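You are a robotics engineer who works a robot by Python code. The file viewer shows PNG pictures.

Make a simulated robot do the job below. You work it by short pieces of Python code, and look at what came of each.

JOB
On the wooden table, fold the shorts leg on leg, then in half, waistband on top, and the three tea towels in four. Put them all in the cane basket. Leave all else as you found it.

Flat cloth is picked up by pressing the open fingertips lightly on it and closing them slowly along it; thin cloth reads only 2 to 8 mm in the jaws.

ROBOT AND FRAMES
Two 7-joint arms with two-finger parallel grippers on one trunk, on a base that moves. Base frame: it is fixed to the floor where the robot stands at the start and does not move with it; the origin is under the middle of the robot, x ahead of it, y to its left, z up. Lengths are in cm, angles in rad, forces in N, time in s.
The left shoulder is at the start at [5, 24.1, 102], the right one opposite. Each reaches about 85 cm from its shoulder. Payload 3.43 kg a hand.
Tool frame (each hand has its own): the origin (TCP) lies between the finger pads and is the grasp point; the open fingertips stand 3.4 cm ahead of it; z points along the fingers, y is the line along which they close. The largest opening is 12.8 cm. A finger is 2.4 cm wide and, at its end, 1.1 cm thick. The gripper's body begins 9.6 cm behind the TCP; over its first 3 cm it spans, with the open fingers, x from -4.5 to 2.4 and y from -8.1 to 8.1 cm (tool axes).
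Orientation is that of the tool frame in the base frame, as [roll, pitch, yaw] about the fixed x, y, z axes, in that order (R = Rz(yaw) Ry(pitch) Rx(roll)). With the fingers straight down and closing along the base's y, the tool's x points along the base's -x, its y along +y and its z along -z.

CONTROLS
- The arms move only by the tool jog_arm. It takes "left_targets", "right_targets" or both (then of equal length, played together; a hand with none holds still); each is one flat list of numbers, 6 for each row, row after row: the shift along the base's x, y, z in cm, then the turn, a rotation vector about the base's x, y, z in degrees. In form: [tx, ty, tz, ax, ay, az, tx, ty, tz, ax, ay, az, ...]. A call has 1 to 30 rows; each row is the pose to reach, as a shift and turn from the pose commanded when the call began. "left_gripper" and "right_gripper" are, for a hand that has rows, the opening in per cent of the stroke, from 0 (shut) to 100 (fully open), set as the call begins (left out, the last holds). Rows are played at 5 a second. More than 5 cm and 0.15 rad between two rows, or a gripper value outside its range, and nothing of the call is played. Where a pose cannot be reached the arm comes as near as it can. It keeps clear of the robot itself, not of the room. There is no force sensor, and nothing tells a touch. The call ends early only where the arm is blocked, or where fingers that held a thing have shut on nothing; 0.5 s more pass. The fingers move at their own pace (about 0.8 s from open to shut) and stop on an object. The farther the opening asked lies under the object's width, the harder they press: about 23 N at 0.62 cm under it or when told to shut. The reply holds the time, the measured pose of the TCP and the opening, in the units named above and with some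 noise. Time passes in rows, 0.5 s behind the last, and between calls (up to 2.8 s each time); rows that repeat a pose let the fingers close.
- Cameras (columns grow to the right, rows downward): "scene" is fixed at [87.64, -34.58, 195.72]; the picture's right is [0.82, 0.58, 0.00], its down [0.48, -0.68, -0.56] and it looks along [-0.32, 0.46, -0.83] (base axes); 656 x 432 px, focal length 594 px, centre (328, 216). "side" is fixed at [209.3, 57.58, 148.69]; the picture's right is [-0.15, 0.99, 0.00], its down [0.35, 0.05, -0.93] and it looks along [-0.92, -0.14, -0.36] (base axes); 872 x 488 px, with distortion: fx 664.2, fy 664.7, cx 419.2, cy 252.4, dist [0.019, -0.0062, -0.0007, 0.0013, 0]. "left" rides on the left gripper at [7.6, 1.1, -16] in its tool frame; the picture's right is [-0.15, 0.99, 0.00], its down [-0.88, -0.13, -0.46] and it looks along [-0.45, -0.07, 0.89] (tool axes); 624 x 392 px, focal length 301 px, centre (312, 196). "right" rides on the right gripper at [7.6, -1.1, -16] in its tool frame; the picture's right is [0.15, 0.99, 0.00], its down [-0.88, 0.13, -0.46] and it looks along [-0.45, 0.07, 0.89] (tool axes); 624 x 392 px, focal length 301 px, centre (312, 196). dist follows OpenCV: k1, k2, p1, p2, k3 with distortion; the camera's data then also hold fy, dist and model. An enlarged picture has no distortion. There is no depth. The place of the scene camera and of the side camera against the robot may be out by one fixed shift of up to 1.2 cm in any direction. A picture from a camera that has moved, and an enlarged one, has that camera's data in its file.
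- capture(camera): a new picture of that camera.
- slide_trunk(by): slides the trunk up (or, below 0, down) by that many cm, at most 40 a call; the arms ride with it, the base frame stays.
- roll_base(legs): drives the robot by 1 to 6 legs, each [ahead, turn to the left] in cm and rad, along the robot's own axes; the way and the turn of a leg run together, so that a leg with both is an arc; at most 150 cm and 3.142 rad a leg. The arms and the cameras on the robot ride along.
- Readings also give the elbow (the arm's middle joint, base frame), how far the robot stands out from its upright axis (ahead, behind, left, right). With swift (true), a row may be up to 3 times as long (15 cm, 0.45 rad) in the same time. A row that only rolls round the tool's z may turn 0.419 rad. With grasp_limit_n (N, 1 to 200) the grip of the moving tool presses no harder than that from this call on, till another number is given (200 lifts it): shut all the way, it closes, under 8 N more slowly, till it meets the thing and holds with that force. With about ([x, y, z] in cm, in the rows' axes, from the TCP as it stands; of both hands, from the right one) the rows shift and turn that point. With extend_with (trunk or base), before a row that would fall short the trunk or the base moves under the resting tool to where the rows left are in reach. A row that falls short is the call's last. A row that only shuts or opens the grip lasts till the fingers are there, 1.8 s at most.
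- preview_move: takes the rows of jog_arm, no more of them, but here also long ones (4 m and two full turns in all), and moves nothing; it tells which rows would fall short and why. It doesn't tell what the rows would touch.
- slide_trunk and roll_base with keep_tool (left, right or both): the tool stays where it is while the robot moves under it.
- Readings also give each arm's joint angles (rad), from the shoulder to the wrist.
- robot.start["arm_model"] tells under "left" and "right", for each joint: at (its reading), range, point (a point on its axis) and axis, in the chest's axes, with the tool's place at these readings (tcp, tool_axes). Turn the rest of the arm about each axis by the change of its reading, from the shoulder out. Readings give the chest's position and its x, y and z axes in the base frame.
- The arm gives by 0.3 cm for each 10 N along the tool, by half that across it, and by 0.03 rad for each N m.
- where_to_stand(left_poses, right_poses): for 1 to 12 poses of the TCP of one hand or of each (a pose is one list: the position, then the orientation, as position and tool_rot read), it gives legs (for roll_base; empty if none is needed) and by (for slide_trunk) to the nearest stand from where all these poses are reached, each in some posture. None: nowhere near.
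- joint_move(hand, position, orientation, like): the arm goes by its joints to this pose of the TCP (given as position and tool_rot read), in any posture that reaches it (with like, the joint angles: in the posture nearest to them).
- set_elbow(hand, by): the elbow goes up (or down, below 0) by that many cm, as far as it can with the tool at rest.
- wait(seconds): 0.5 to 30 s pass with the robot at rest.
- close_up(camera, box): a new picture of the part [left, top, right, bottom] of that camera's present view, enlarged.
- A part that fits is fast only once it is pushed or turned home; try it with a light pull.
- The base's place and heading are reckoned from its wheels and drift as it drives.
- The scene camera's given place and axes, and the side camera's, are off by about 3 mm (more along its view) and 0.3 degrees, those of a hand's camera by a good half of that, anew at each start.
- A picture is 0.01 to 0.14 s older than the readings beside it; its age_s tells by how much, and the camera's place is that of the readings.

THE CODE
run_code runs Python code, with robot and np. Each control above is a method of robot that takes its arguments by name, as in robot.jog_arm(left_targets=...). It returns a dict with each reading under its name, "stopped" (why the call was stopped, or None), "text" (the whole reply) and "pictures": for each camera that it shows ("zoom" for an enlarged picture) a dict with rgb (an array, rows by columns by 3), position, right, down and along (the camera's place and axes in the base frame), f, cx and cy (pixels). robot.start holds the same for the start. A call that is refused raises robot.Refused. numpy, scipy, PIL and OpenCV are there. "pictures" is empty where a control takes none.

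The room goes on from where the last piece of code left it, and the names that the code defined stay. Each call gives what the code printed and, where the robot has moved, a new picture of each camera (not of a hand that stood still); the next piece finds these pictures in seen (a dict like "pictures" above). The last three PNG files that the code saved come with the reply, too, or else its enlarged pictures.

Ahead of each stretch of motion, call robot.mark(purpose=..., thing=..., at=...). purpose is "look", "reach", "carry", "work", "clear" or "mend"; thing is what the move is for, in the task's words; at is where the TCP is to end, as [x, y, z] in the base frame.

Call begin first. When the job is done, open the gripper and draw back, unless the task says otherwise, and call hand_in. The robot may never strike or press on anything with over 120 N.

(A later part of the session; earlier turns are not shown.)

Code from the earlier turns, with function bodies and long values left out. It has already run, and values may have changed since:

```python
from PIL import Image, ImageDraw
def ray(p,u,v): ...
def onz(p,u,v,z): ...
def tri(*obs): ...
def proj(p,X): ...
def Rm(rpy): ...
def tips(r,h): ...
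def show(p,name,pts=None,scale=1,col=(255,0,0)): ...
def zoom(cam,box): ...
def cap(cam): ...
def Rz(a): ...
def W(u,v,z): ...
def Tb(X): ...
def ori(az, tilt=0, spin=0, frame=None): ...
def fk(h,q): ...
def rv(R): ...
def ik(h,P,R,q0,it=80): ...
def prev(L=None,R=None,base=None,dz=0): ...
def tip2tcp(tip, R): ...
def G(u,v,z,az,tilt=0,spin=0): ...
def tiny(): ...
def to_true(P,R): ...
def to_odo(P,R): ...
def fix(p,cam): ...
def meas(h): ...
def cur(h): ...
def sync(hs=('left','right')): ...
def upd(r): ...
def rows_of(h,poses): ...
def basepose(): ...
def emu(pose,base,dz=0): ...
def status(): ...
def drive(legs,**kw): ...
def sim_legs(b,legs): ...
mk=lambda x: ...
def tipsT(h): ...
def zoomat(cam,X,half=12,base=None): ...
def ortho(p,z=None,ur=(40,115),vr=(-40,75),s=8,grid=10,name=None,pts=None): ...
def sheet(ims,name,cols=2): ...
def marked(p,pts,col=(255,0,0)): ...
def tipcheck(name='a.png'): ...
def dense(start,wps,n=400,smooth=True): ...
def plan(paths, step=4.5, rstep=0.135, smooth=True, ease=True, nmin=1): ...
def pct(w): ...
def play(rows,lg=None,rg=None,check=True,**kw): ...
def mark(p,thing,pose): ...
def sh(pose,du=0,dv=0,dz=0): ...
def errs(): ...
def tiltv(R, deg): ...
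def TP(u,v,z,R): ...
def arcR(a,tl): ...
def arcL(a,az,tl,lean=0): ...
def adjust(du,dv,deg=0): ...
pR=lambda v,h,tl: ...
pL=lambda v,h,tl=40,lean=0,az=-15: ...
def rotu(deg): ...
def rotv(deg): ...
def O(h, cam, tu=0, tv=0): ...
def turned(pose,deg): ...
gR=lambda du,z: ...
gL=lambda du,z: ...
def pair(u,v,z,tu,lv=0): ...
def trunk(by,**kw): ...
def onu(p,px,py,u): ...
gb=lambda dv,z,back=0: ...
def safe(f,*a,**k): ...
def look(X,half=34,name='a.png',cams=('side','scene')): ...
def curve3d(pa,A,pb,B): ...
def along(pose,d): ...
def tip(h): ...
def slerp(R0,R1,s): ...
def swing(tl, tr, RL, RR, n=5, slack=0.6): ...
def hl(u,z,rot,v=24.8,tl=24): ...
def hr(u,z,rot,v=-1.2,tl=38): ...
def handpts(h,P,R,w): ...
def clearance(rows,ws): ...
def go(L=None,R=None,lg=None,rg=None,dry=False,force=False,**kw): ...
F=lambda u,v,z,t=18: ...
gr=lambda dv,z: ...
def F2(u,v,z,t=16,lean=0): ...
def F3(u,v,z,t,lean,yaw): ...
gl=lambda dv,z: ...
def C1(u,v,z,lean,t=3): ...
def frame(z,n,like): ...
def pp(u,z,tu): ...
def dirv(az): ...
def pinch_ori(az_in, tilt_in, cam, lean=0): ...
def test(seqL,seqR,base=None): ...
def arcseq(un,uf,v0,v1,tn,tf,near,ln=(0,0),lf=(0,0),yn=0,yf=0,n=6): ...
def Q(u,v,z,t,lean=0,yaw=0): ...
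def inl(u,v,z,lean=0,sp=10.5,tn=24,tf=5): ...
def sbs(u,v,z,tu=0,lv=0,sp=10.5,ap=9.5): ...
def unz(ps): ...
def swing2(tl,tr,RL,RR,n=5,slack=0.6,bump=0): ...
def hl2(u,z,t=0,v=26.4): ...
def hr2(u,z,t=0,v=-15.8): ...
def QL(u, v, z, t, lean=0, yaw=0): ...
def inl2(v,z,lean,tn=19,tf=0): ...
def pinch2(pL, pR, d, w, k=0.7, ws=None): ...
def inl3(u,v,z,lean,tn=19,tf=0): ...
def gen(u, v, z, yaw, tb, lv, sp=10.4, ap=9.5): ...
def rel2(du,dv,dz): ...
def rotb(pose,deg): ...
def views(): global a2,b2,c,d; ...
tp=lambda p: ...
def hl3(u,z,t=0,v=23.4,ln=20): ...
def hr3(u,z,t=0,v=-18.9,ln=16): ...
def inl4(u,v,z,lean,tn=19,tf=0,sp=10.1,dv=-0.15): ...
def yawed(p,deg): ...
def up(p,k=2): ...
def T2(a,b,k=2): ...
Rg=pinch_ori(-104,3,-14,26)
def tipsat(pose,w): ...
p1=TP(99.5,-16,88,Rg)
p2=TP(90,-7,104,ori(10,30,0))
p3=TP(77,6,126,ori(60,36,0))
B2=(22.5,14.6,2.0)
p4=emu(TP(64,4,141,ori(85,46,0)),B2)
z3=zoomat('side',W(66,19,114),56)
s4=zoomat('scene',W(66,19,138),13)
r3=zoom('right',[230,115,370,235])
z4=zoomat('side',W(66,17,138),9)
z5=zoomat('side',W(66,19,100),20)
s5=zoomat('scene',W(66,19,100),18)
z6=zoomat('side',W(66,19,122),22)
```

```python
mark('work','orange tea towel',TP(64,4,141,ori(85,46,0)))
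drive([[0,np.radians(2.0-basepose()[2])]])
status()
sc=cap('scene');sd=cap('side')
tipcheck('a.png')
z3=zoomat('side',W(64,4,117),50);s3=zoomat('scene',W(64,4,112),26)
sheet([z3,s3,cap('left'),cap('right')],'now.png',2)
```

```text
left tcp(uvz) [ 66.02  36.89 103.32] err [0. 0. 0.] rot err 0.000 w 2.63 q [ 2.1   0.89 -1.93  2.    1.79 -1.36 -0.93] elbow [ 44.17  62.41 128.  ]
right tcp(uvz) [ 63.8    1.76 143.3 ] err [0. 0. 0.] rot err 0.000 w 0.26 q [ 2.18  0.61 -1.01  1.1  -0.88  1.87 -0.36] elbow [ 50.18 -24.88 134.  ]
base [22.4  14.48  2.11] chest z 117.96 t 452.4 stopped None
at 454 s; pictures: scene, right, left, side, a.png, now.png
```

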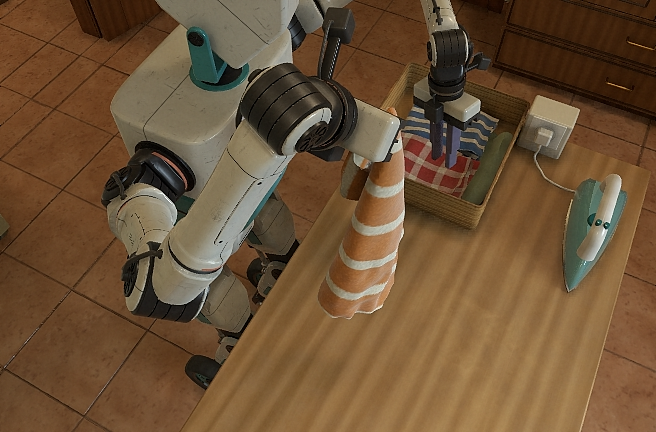

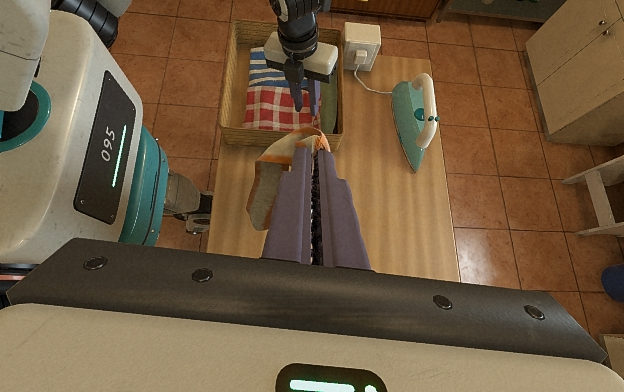

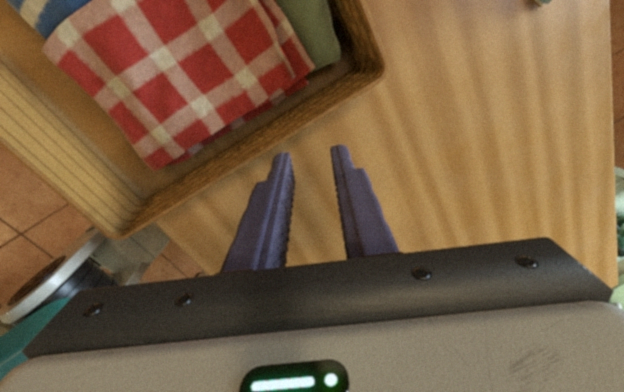

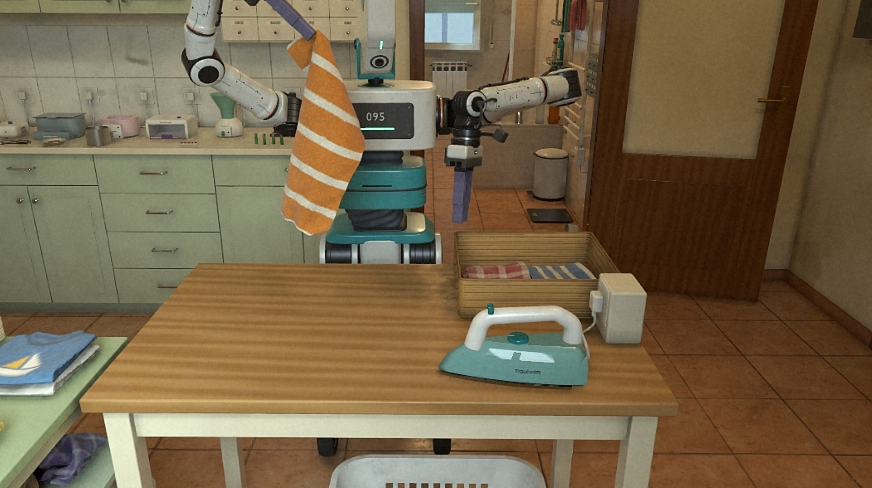

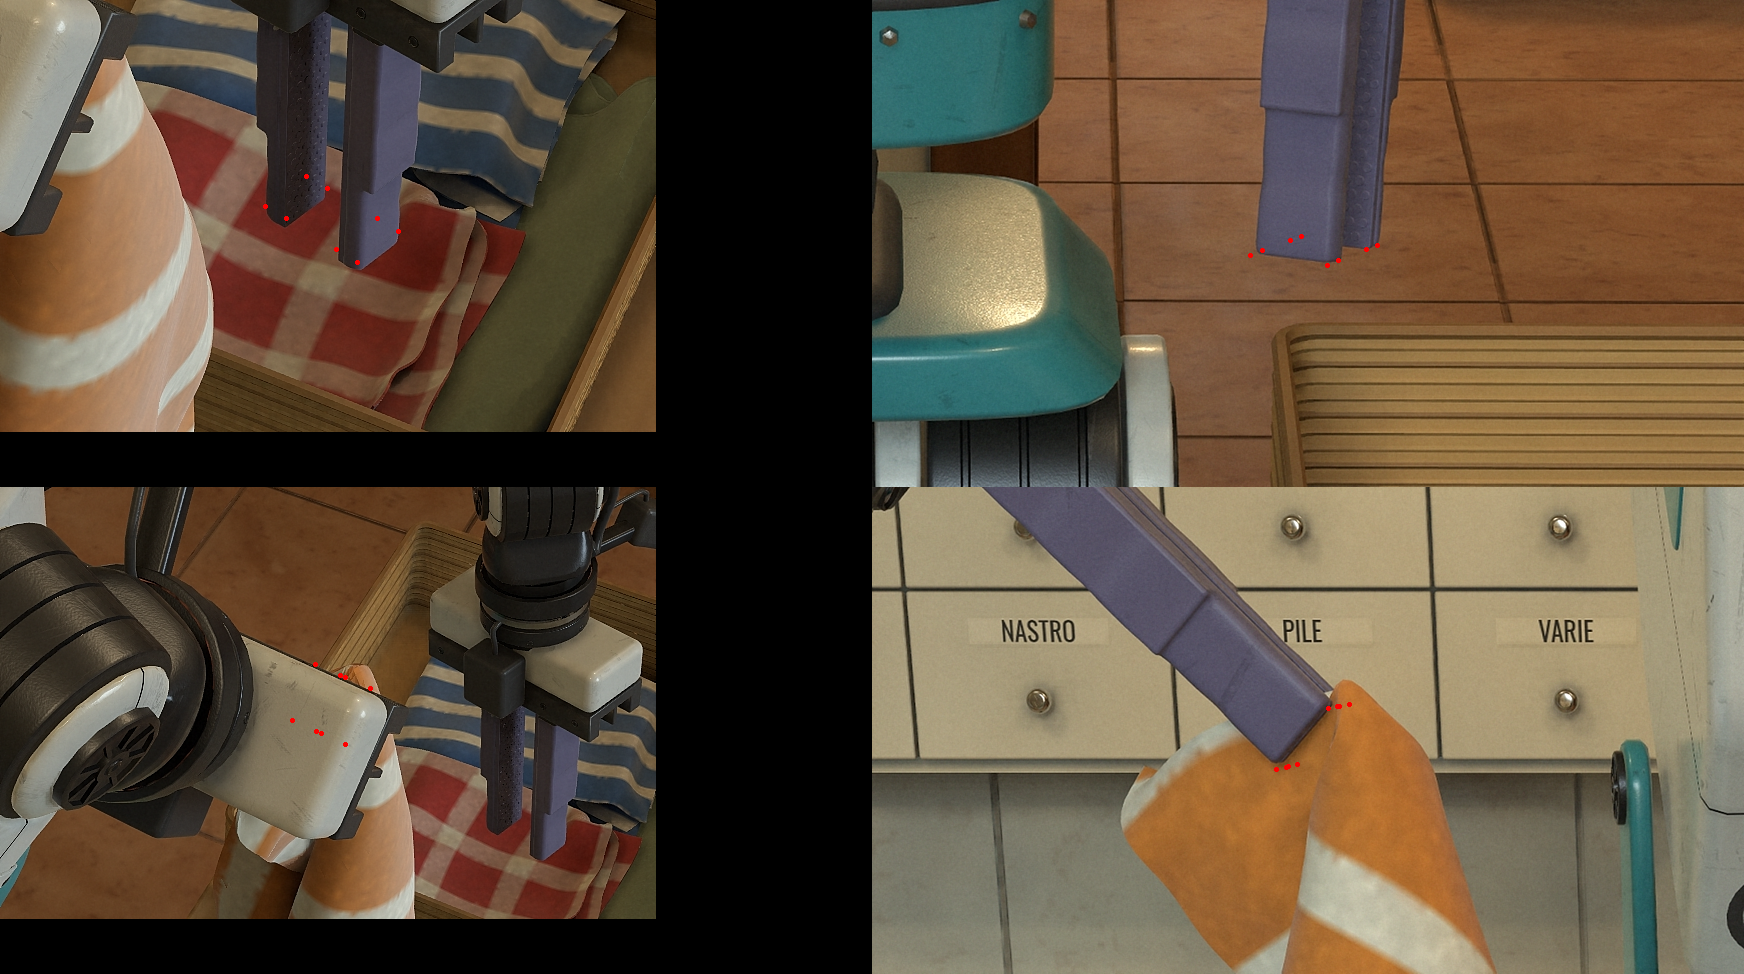

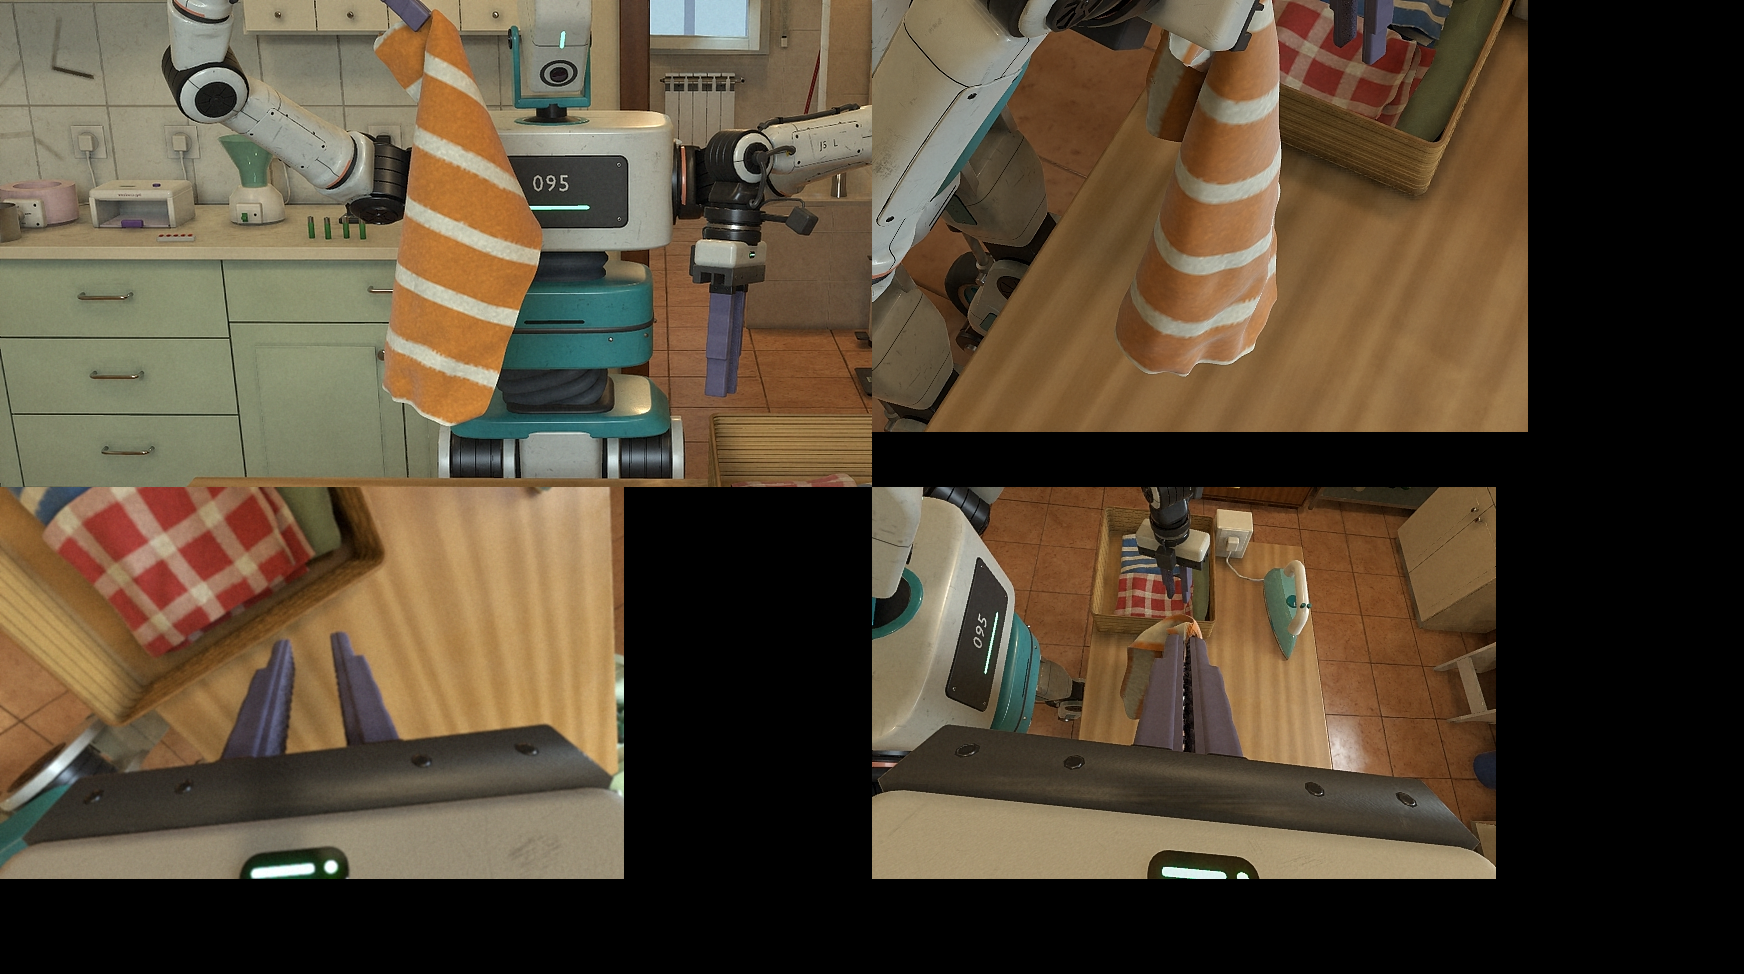

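```python
s3=zoom('scene',[315,130,425,215]);r3=zoom('right',[225,115,365,245])
up(s3).save('a.png');up(r3).save('b.png')
```

```text
at 457 s; pictures: a.png, b.png
```

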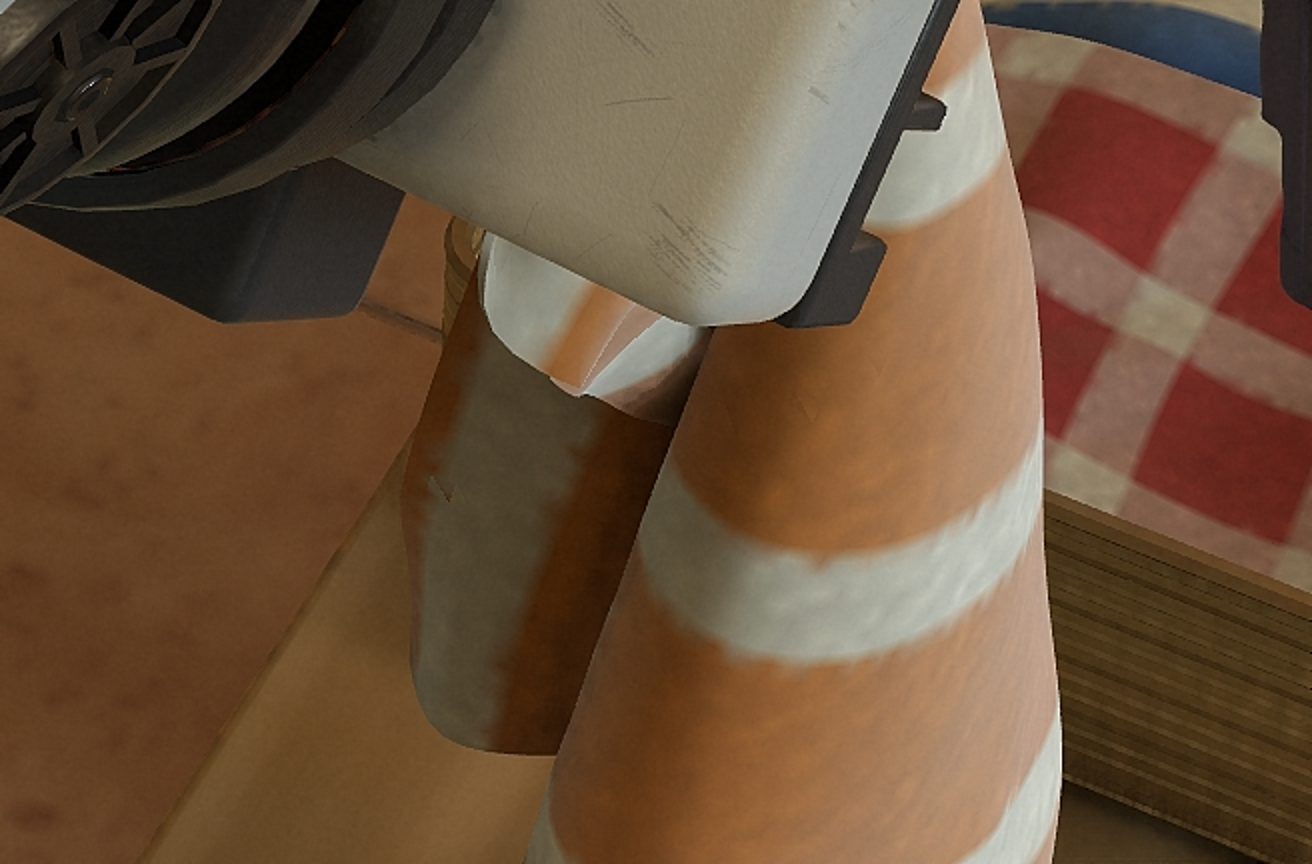

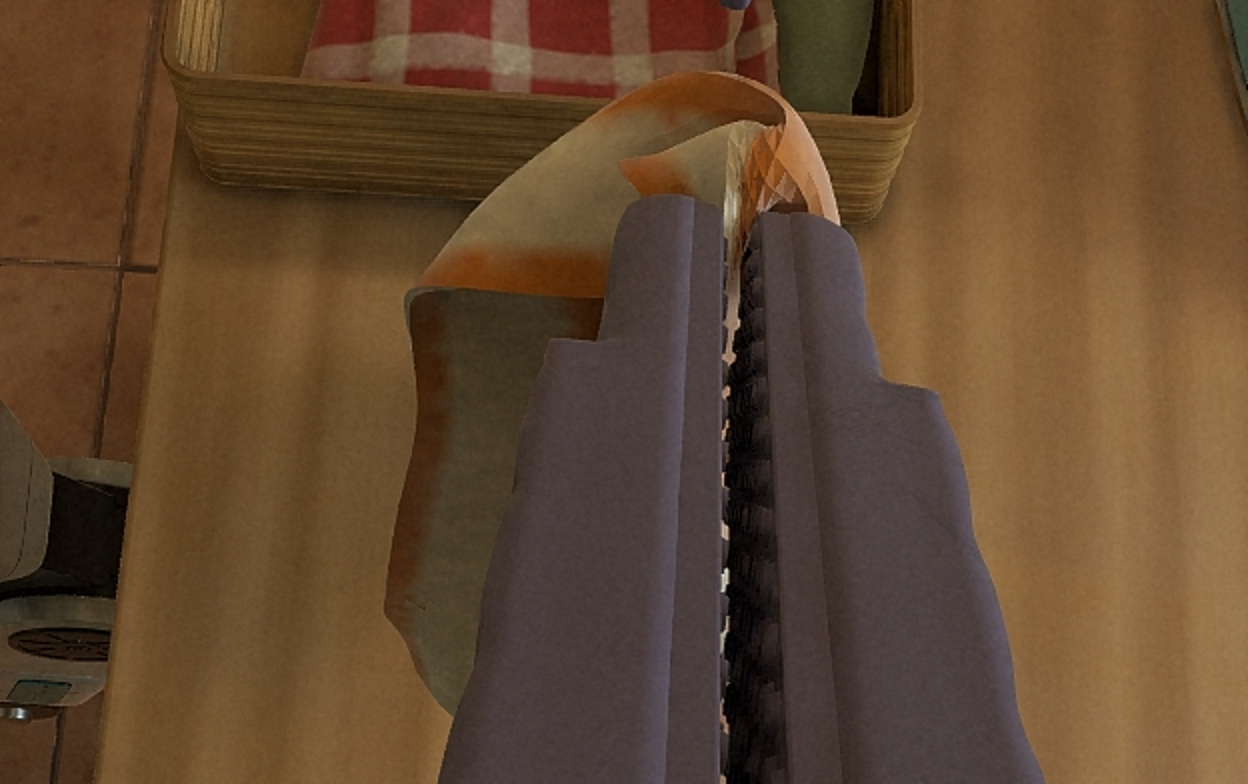

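```python
z4=zoomat('side',W(64,0,138.5),7);Image.fromarray(z4['rgb']).save('a.png')
s4=zoom('scene',[335,140,385,175]);up(s4).save('b.png')
def T3(*o):
    X,e=tri(*o);return Tb(X).round(2),e
print('kink',T3((s3,440/2,490/2),(r3,405/2,603/2)))
print(curve3d(r3,np.array([(410,300),(415,400),(400,520),(386,610),(410,655),(450,712)])/2,s3,np.array([(480,260),(440,360),(415,430),(403,500),(412,600),(413,680),(435,730),(490,752),(555,755)])/2).round(2))
```

```text
kink (array([ 59.48,   4.53, 125.75]), [0.07, 0.07])
[[ 58.14  10.98 123.88   1.96]
 [ 59.09   7.67 127.62   0.92]
 [ 59.53   4.99 129.51   0.  ]
 [ 59.08   4.33 125.83   0.  ]
 [ 59.78   2.9  128.3    0.  ]
 [ 60.74   1.17 132.     0.  ]]
at 460 s; pictures: a.png, b.png
```

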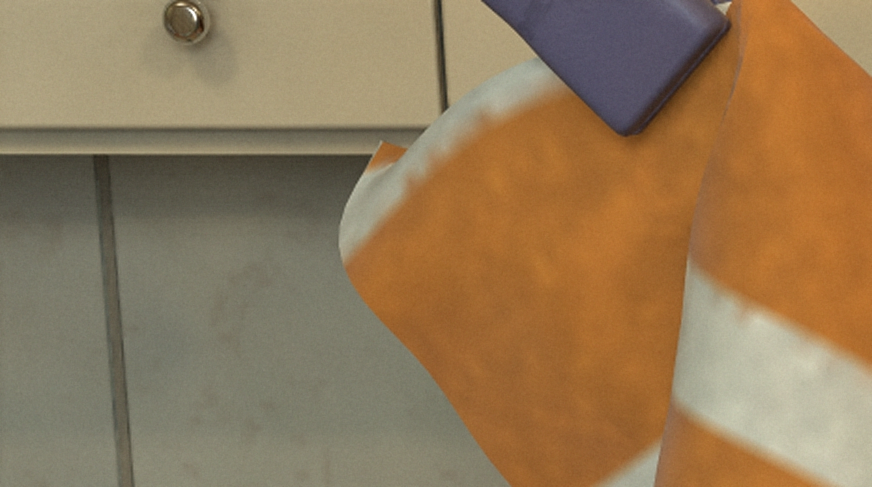

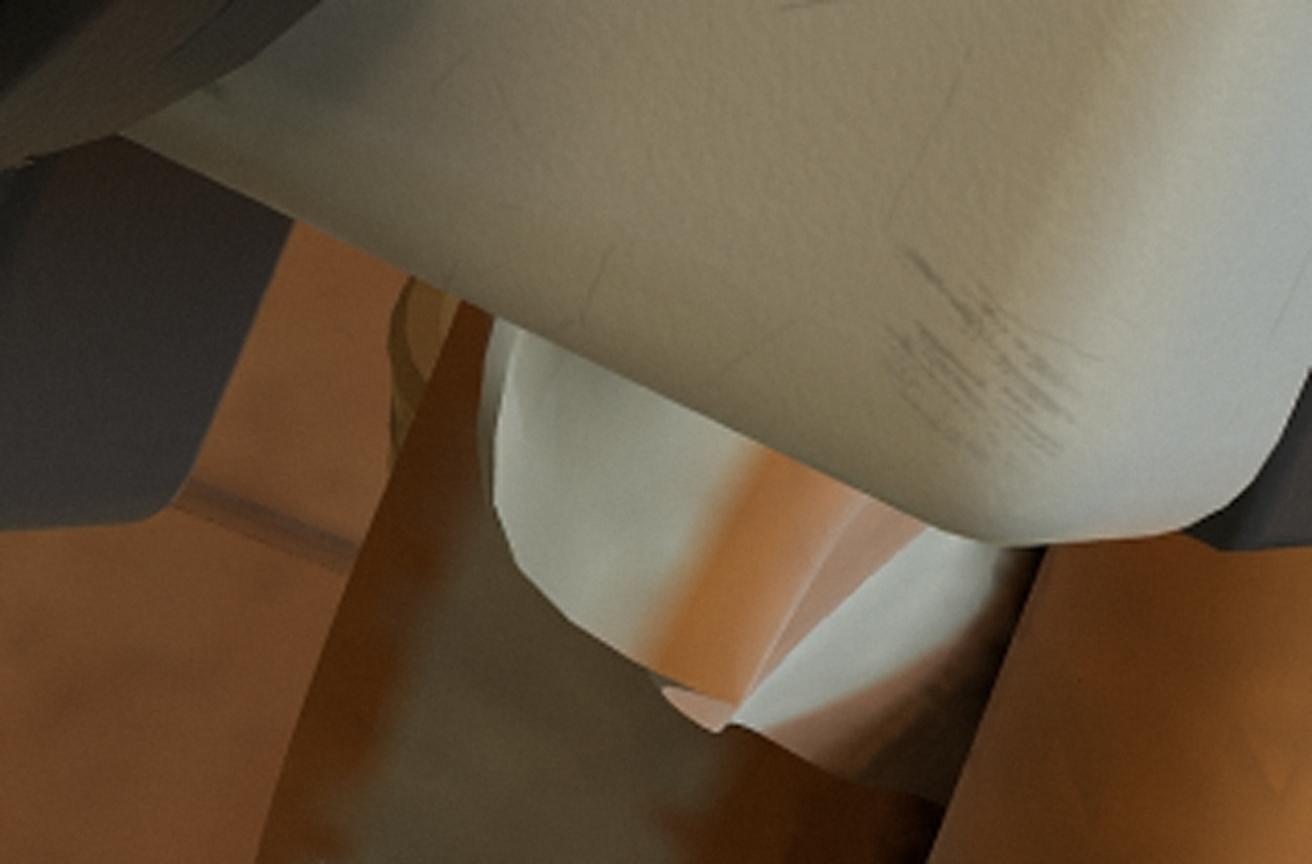

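```python
R_=[TP(67,2,139.5,ori(45,44,0)),TP(71,-1,137.5,ori(2,42,0)),TP(74,-4,135,ori(-40,40,0))]
RLg=ori(-52,88,180)
L_=[TP(68,30,104,slerp(cur('left')[1],RLg,0.33)),TP(67.5,22,109,slerp(cur('left')[1],RLg,0.67)),TP(66,13,114,RLg)]
print(prev(L_,R_))
print(robot.start['arm_model']['right'][0] if isinstance(robot.start['arm_model']['right'],list) else {k:(v if k!='joints' else [j['range'] for j in v]) for k,v in robot.start['arm_model']['right'].items()})
go(L_,R_,dry=True)
```

```text
every row is in reach
{'at': [1.87204, 0.64752, -1.42262, 1.80397, -1.25123, 1.82771, -1.92475], 'range': [[-1.15192, 2.96706], [-0.40143, 2.56563], [-2.56563, 2.56563], [0.03491, 2.51327], [-2.86234, 2.86234], [-2.00713, 2.00713], [-3.00197, 3.00197]], 'point': [[5.0, -17.68, 0.0], [5.0, -24.12, 0.0], [12.08, -29.72, 2.2], [29.66, -41.24, 7.97], [34.61, -33.34, 11.03], [41.46, -14.84, 16.23], [41.46, -14.84, 10.73]], 'axis': [[0.0, -1.0, 0.0], [0.2968, 0.0, -0.9549], [0.7617, -0.6032, 0.2367], [-0.3786, -0.1178, 0.918], [0.3357, 0.9068, 0.2548], [-0.9378, 0.3472, 0.0], [0.0003, 0.0007, -1.0]], 'slides': [False, False, False, False, False, False, False], 'tcp': [41.47, -14.82, -7.37], 'tool_axes': [[-1.0, 0.0007, -0.0003], [0.0007, 1.0, 0.0007], [0.0003, 0.0007, -1.0]]}
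at 460 s; pictures: scene, side
```

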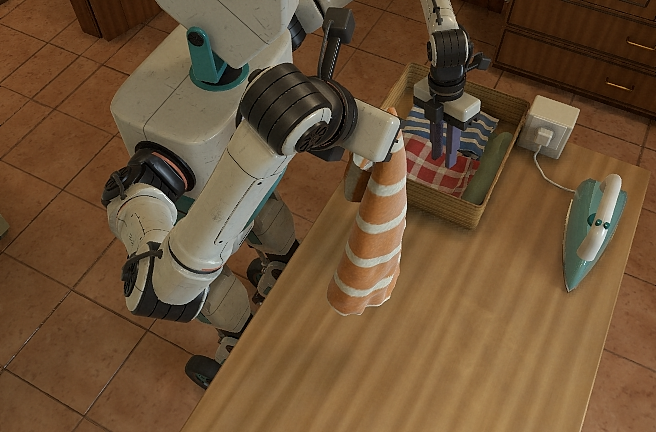

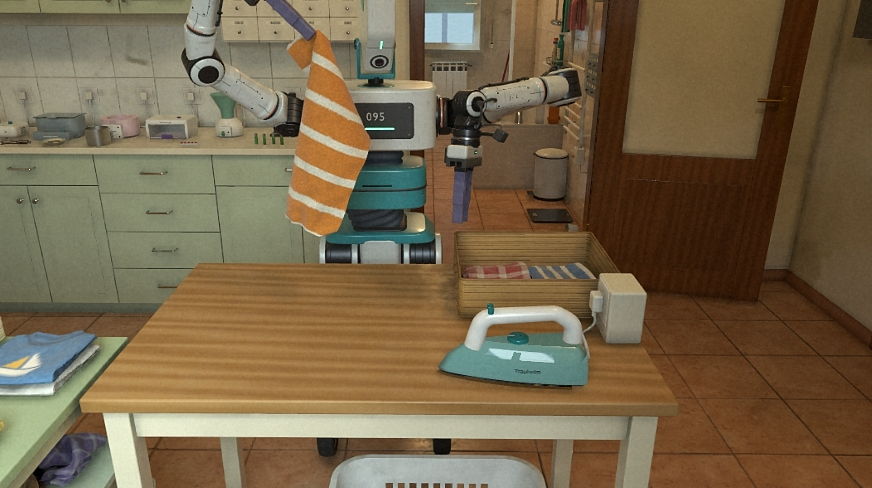

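```python
mark('reach','orange tea towel',TP(73,3,115,RLg))
safe(go,L_,R_,lg=6,rstep=0.12)
status()
l3=cap('left');z3=zoomat('side',W(72,0,116),36);s3=zoomat('scene',W(72,2,116),20)
sheet([z3,s3,l3,cap('right')],'now.png',2)
```

```text
left tcp(uvz) [ 63.88  15.65 114.13] err [-0.03 -0.02  0.01] rot err 0.004 w 6.03 q [ 1.11  0.94 -1.23  2.49  0.17 -0.58  1.17] elbow [ 43.91  63.36 109.7 ]
right tcp(uvz) [ 72.27  -2.65 137.59] err [-0.06 -0.05 -0.01] rot err 0.006 w 0.26 q [ 2.63  0.27 -1.92  1.23 -1.36  1.9   1.43] elbow [ 44.25 -15.28 144.1 ]
base [22.4  14.47  2.11] chest z 117.93 t 464.0 stopped None
at 464 s; pictures: scene, right, left, side, now.png
```

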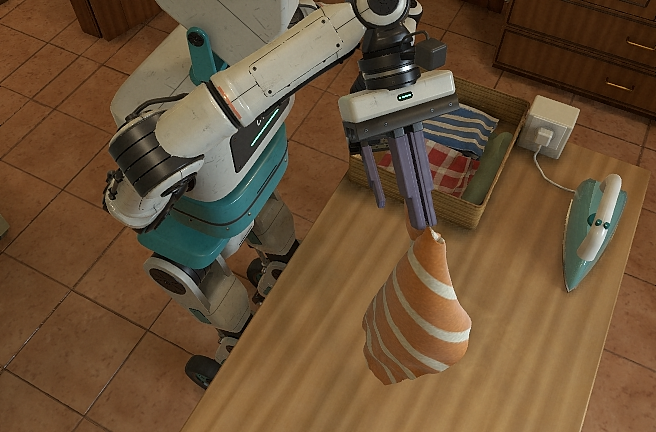

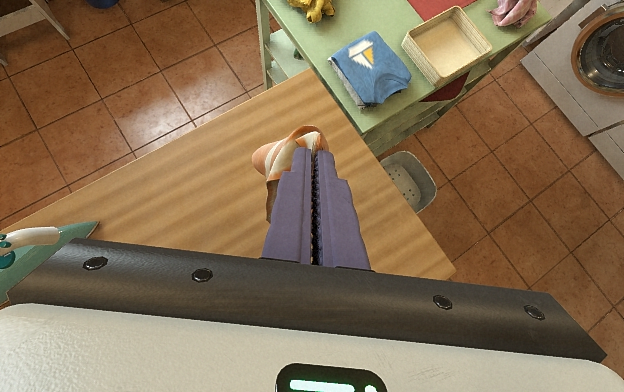

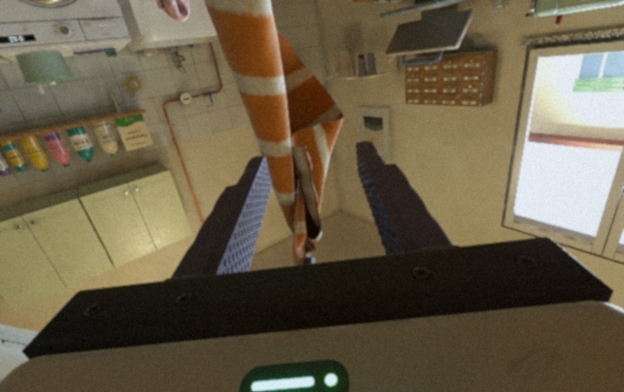

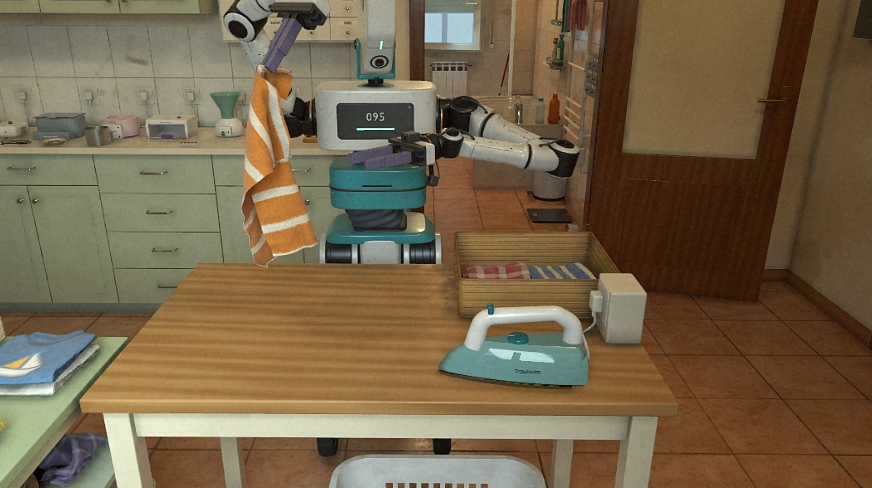

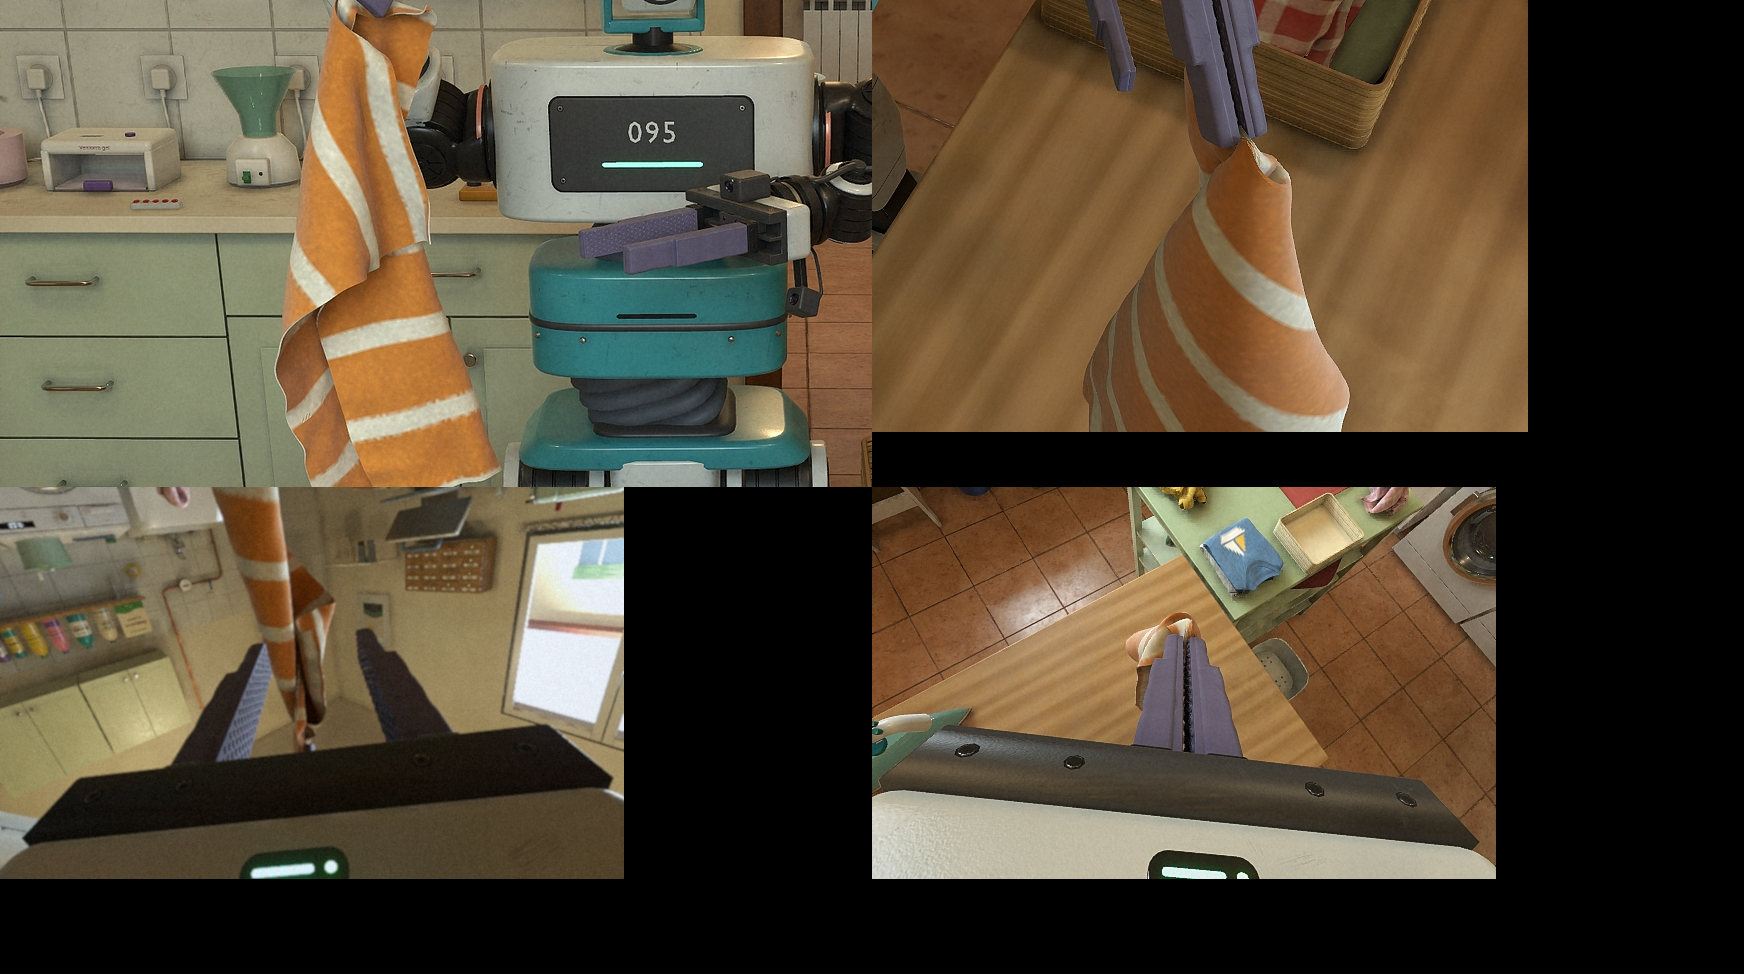

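```python
l3=zoom('left',[225,90,405,250]);z3=zoomat('side',W(73,0,118),14)
up(l3).save('a.png');Image.fromarray(z3['rgb']).save('b.png')
r3=zoom('right',[225,115,365,245]);up(r3).save('c.png')
```

```text
at 468 s; pictures: a.png, b.png, c.png
```

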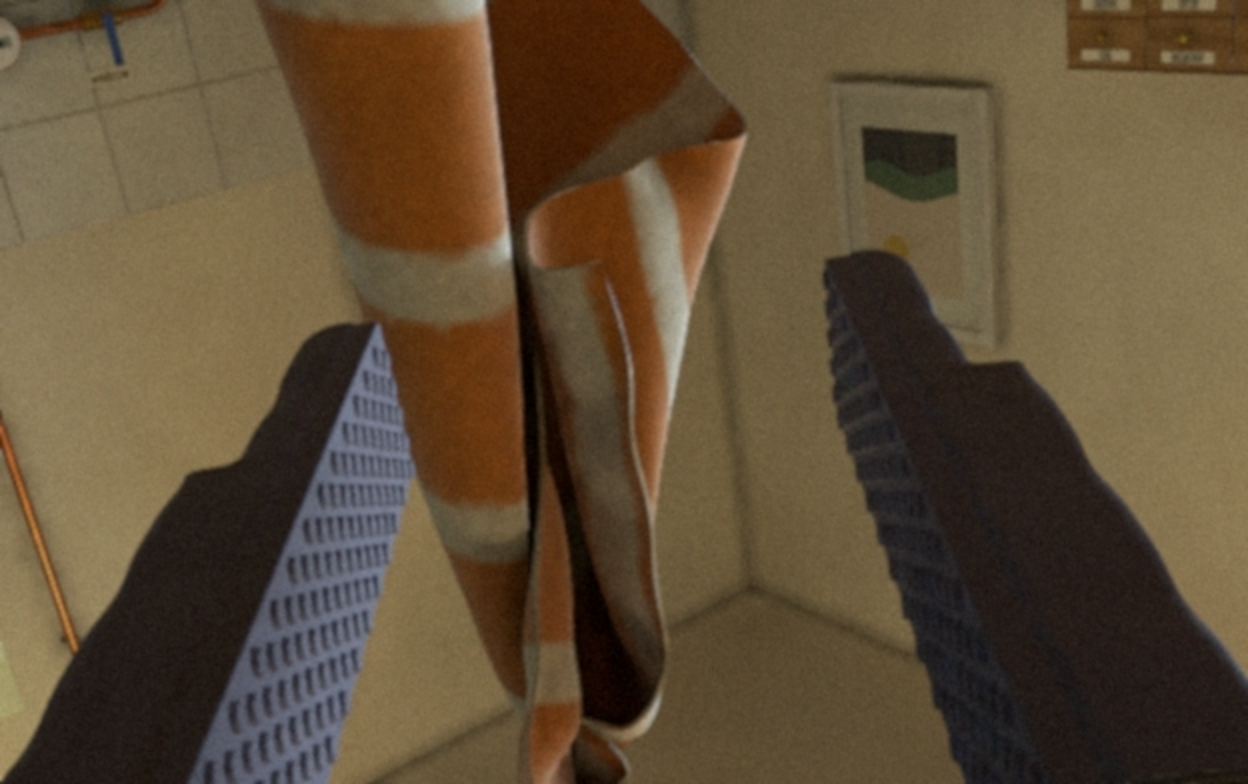

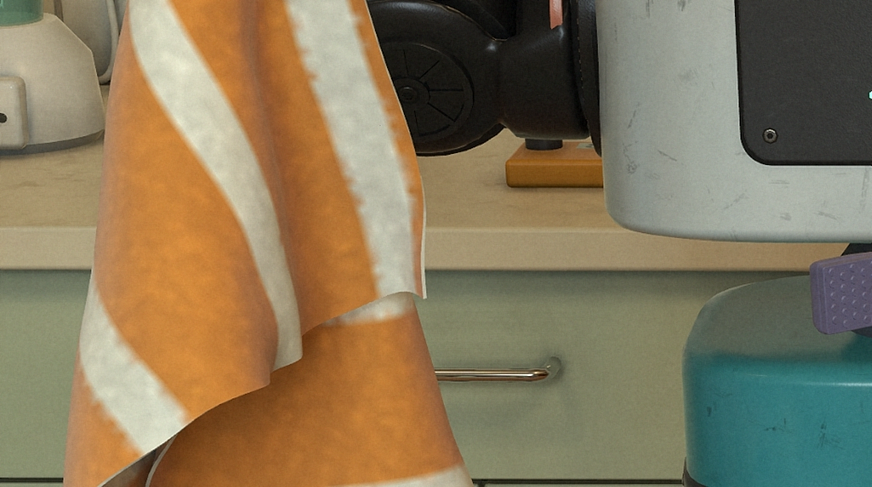

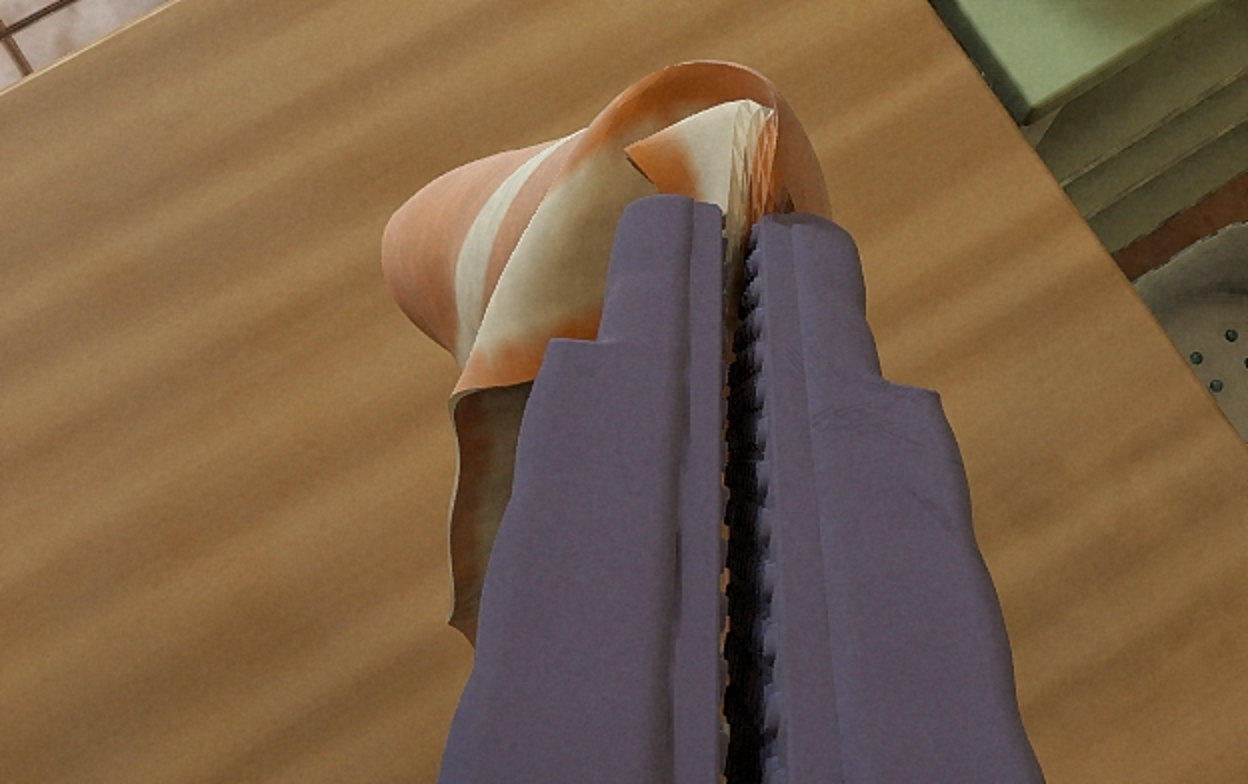

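```python
def TL(a,b): return T3((l3,a[0]/2,a[1]/2),(z3,*b))
print('M',TL((605,262),(425,298)))
print('stripe1 inner',TL((535,266),(378,300)))
print('stripe2 start',TL((625,172),(302,358)),'end',TL((652,157),(272,374)))
print('hem',curve3d(l3,np.array([(605,262),(620,320),(633,400),(640,480),(655,570)])/2,z3,[(425,298),(425,210),(415,150),(395,90),(375,30),(365,0)]).round(2))
print('long edge',curve3d(l3,np.array([(580,265),(550,268),(530,250),(530,215),(560,192),(600,178),(680,148),(740,135)])/2,z3,[(425,298),(405,292),(378,300),(340,316),(302,334),(302,358),(272,374),(265,386),(220,405),(185,428),(140,458),(100,486)]).round(2))
# roll: stripe borders, on its front and on its right outline
print('roll',curve3d(l3,np.array([(440,325),(515,308),(440,262),(510,235),(440,25)])/2,z3,[(415,305),(410,314),(380,321),(330,325)]).round(2))
print('roll low',curve3d(l3,np.array([(350,25),(420,22),(485,12)])/2,z3,[(462,465),(420,474),(360,486)]).round(2))
print(Tb(l3['position']))
```

```text
M (array([ 75.34,  -0.11, 116.69]), [0.09, 0.09])
stripe1 inner (array([ 74.4 ,  -1.8 , 116.57]), [0.08, 0.08])
stripe2 start (array([ 78.71,  -3.35, 115.54]), [0.11, 0.11]) end (array([ 80.16,  -3.96, 115.45]), [0.04, 0.04])
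hem [[ 75.34  -0.11 116.69   0.18]
 [ 75.46   0.02 118.1    0.02]
 [ 75.46   0.07 120.25   0.02]
 [ 75.59  -0.33 122.67   0.  ]
 [ 76.13  -1.02 125.83   0.  ]]
long edge [[ 75.36  -1.23 116.82   0.  ]
 [ 74.5   -1.29 116.66   0.  ]
 [ 74.58  -2.22 116.34   0.02]
 [ 75.67  -3.65 115.85   0.  ]
 [ 76.81  -3.78 115.54   0.  ]
 [ 78.02  -3.57 115.45   0.  ]
 [ 81.18  -3.93 115.39   0.  ]
 [ 83.71  -4.24 115.62   0.  ]]
roll [[ 71.18  -1.17 116.33   1.48]
 [ 73.07  -0.8  116.6    1.14]
 [ 71.45  -1.28 115.65   0.  ]
 [ 73.82  -1.81 115.7    0.  ]
 [ 73.33  -3.45 113.     4.74]]
roll low [[ 69.97  -0.41 109.92   0.08]
 [ 71.74  -0.58 110.23   0.  ]
 [ 74.44  -2.19 110.5    0.  ]]
[ 54.85  29.12 107.11]
at 468 s; pictures: none, as the robot has not moved
```

```python
RLg=ori(-99,88,180)
aa=dirv(-99)[:2];nn=np.array([-aa[1],aa[0]])
M=np.array([75.2,-0.1]);
pp=TP(*(M-4.5*aa),118.2,RLg)
midL=TP(72.5,10,116.5,slerp(cur('left')[1],RLg,0.55))
print(prev([midL,pp,along(pp,7)]))
mark('reach','orange tea towel',along(pp,7))
safe(go,[midL,pp],None,lg=3.6)
status()
l3=zoom('left',[225,90,405,250]);z3=zoomat('side',W(74,1,118),12)
up(l3).save('a.png');Image.fromarray(z3['rgb']).save('b.png')
```

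```text
every row is in reach
left tcp(uvz) [ 76.42   7.67 118.4 ] err [-0.01 -0.03  0.08] rot err 0.004 w 3.63 q [ 1.81  0.32 -1.99  1.1   0.43  1.07  1.37] elbow [ 55.81  47.8  124.2 ]
right tcp(uvz) [ 72.27  -2.63 137.61] err [-0.06 -0.03  0.01] rot err 0.002 w 0.26 q [ 2.63  0.27 -1.91  1.22 -1.35  1.9   1.42] elbow [ 44.35 -15.3  144.  ]
base [22.4  14.47  2.11] chest z 117.93 t 470.4 stopped None
at 471 s; pictures: scene, left, side, a.png, b.png
```

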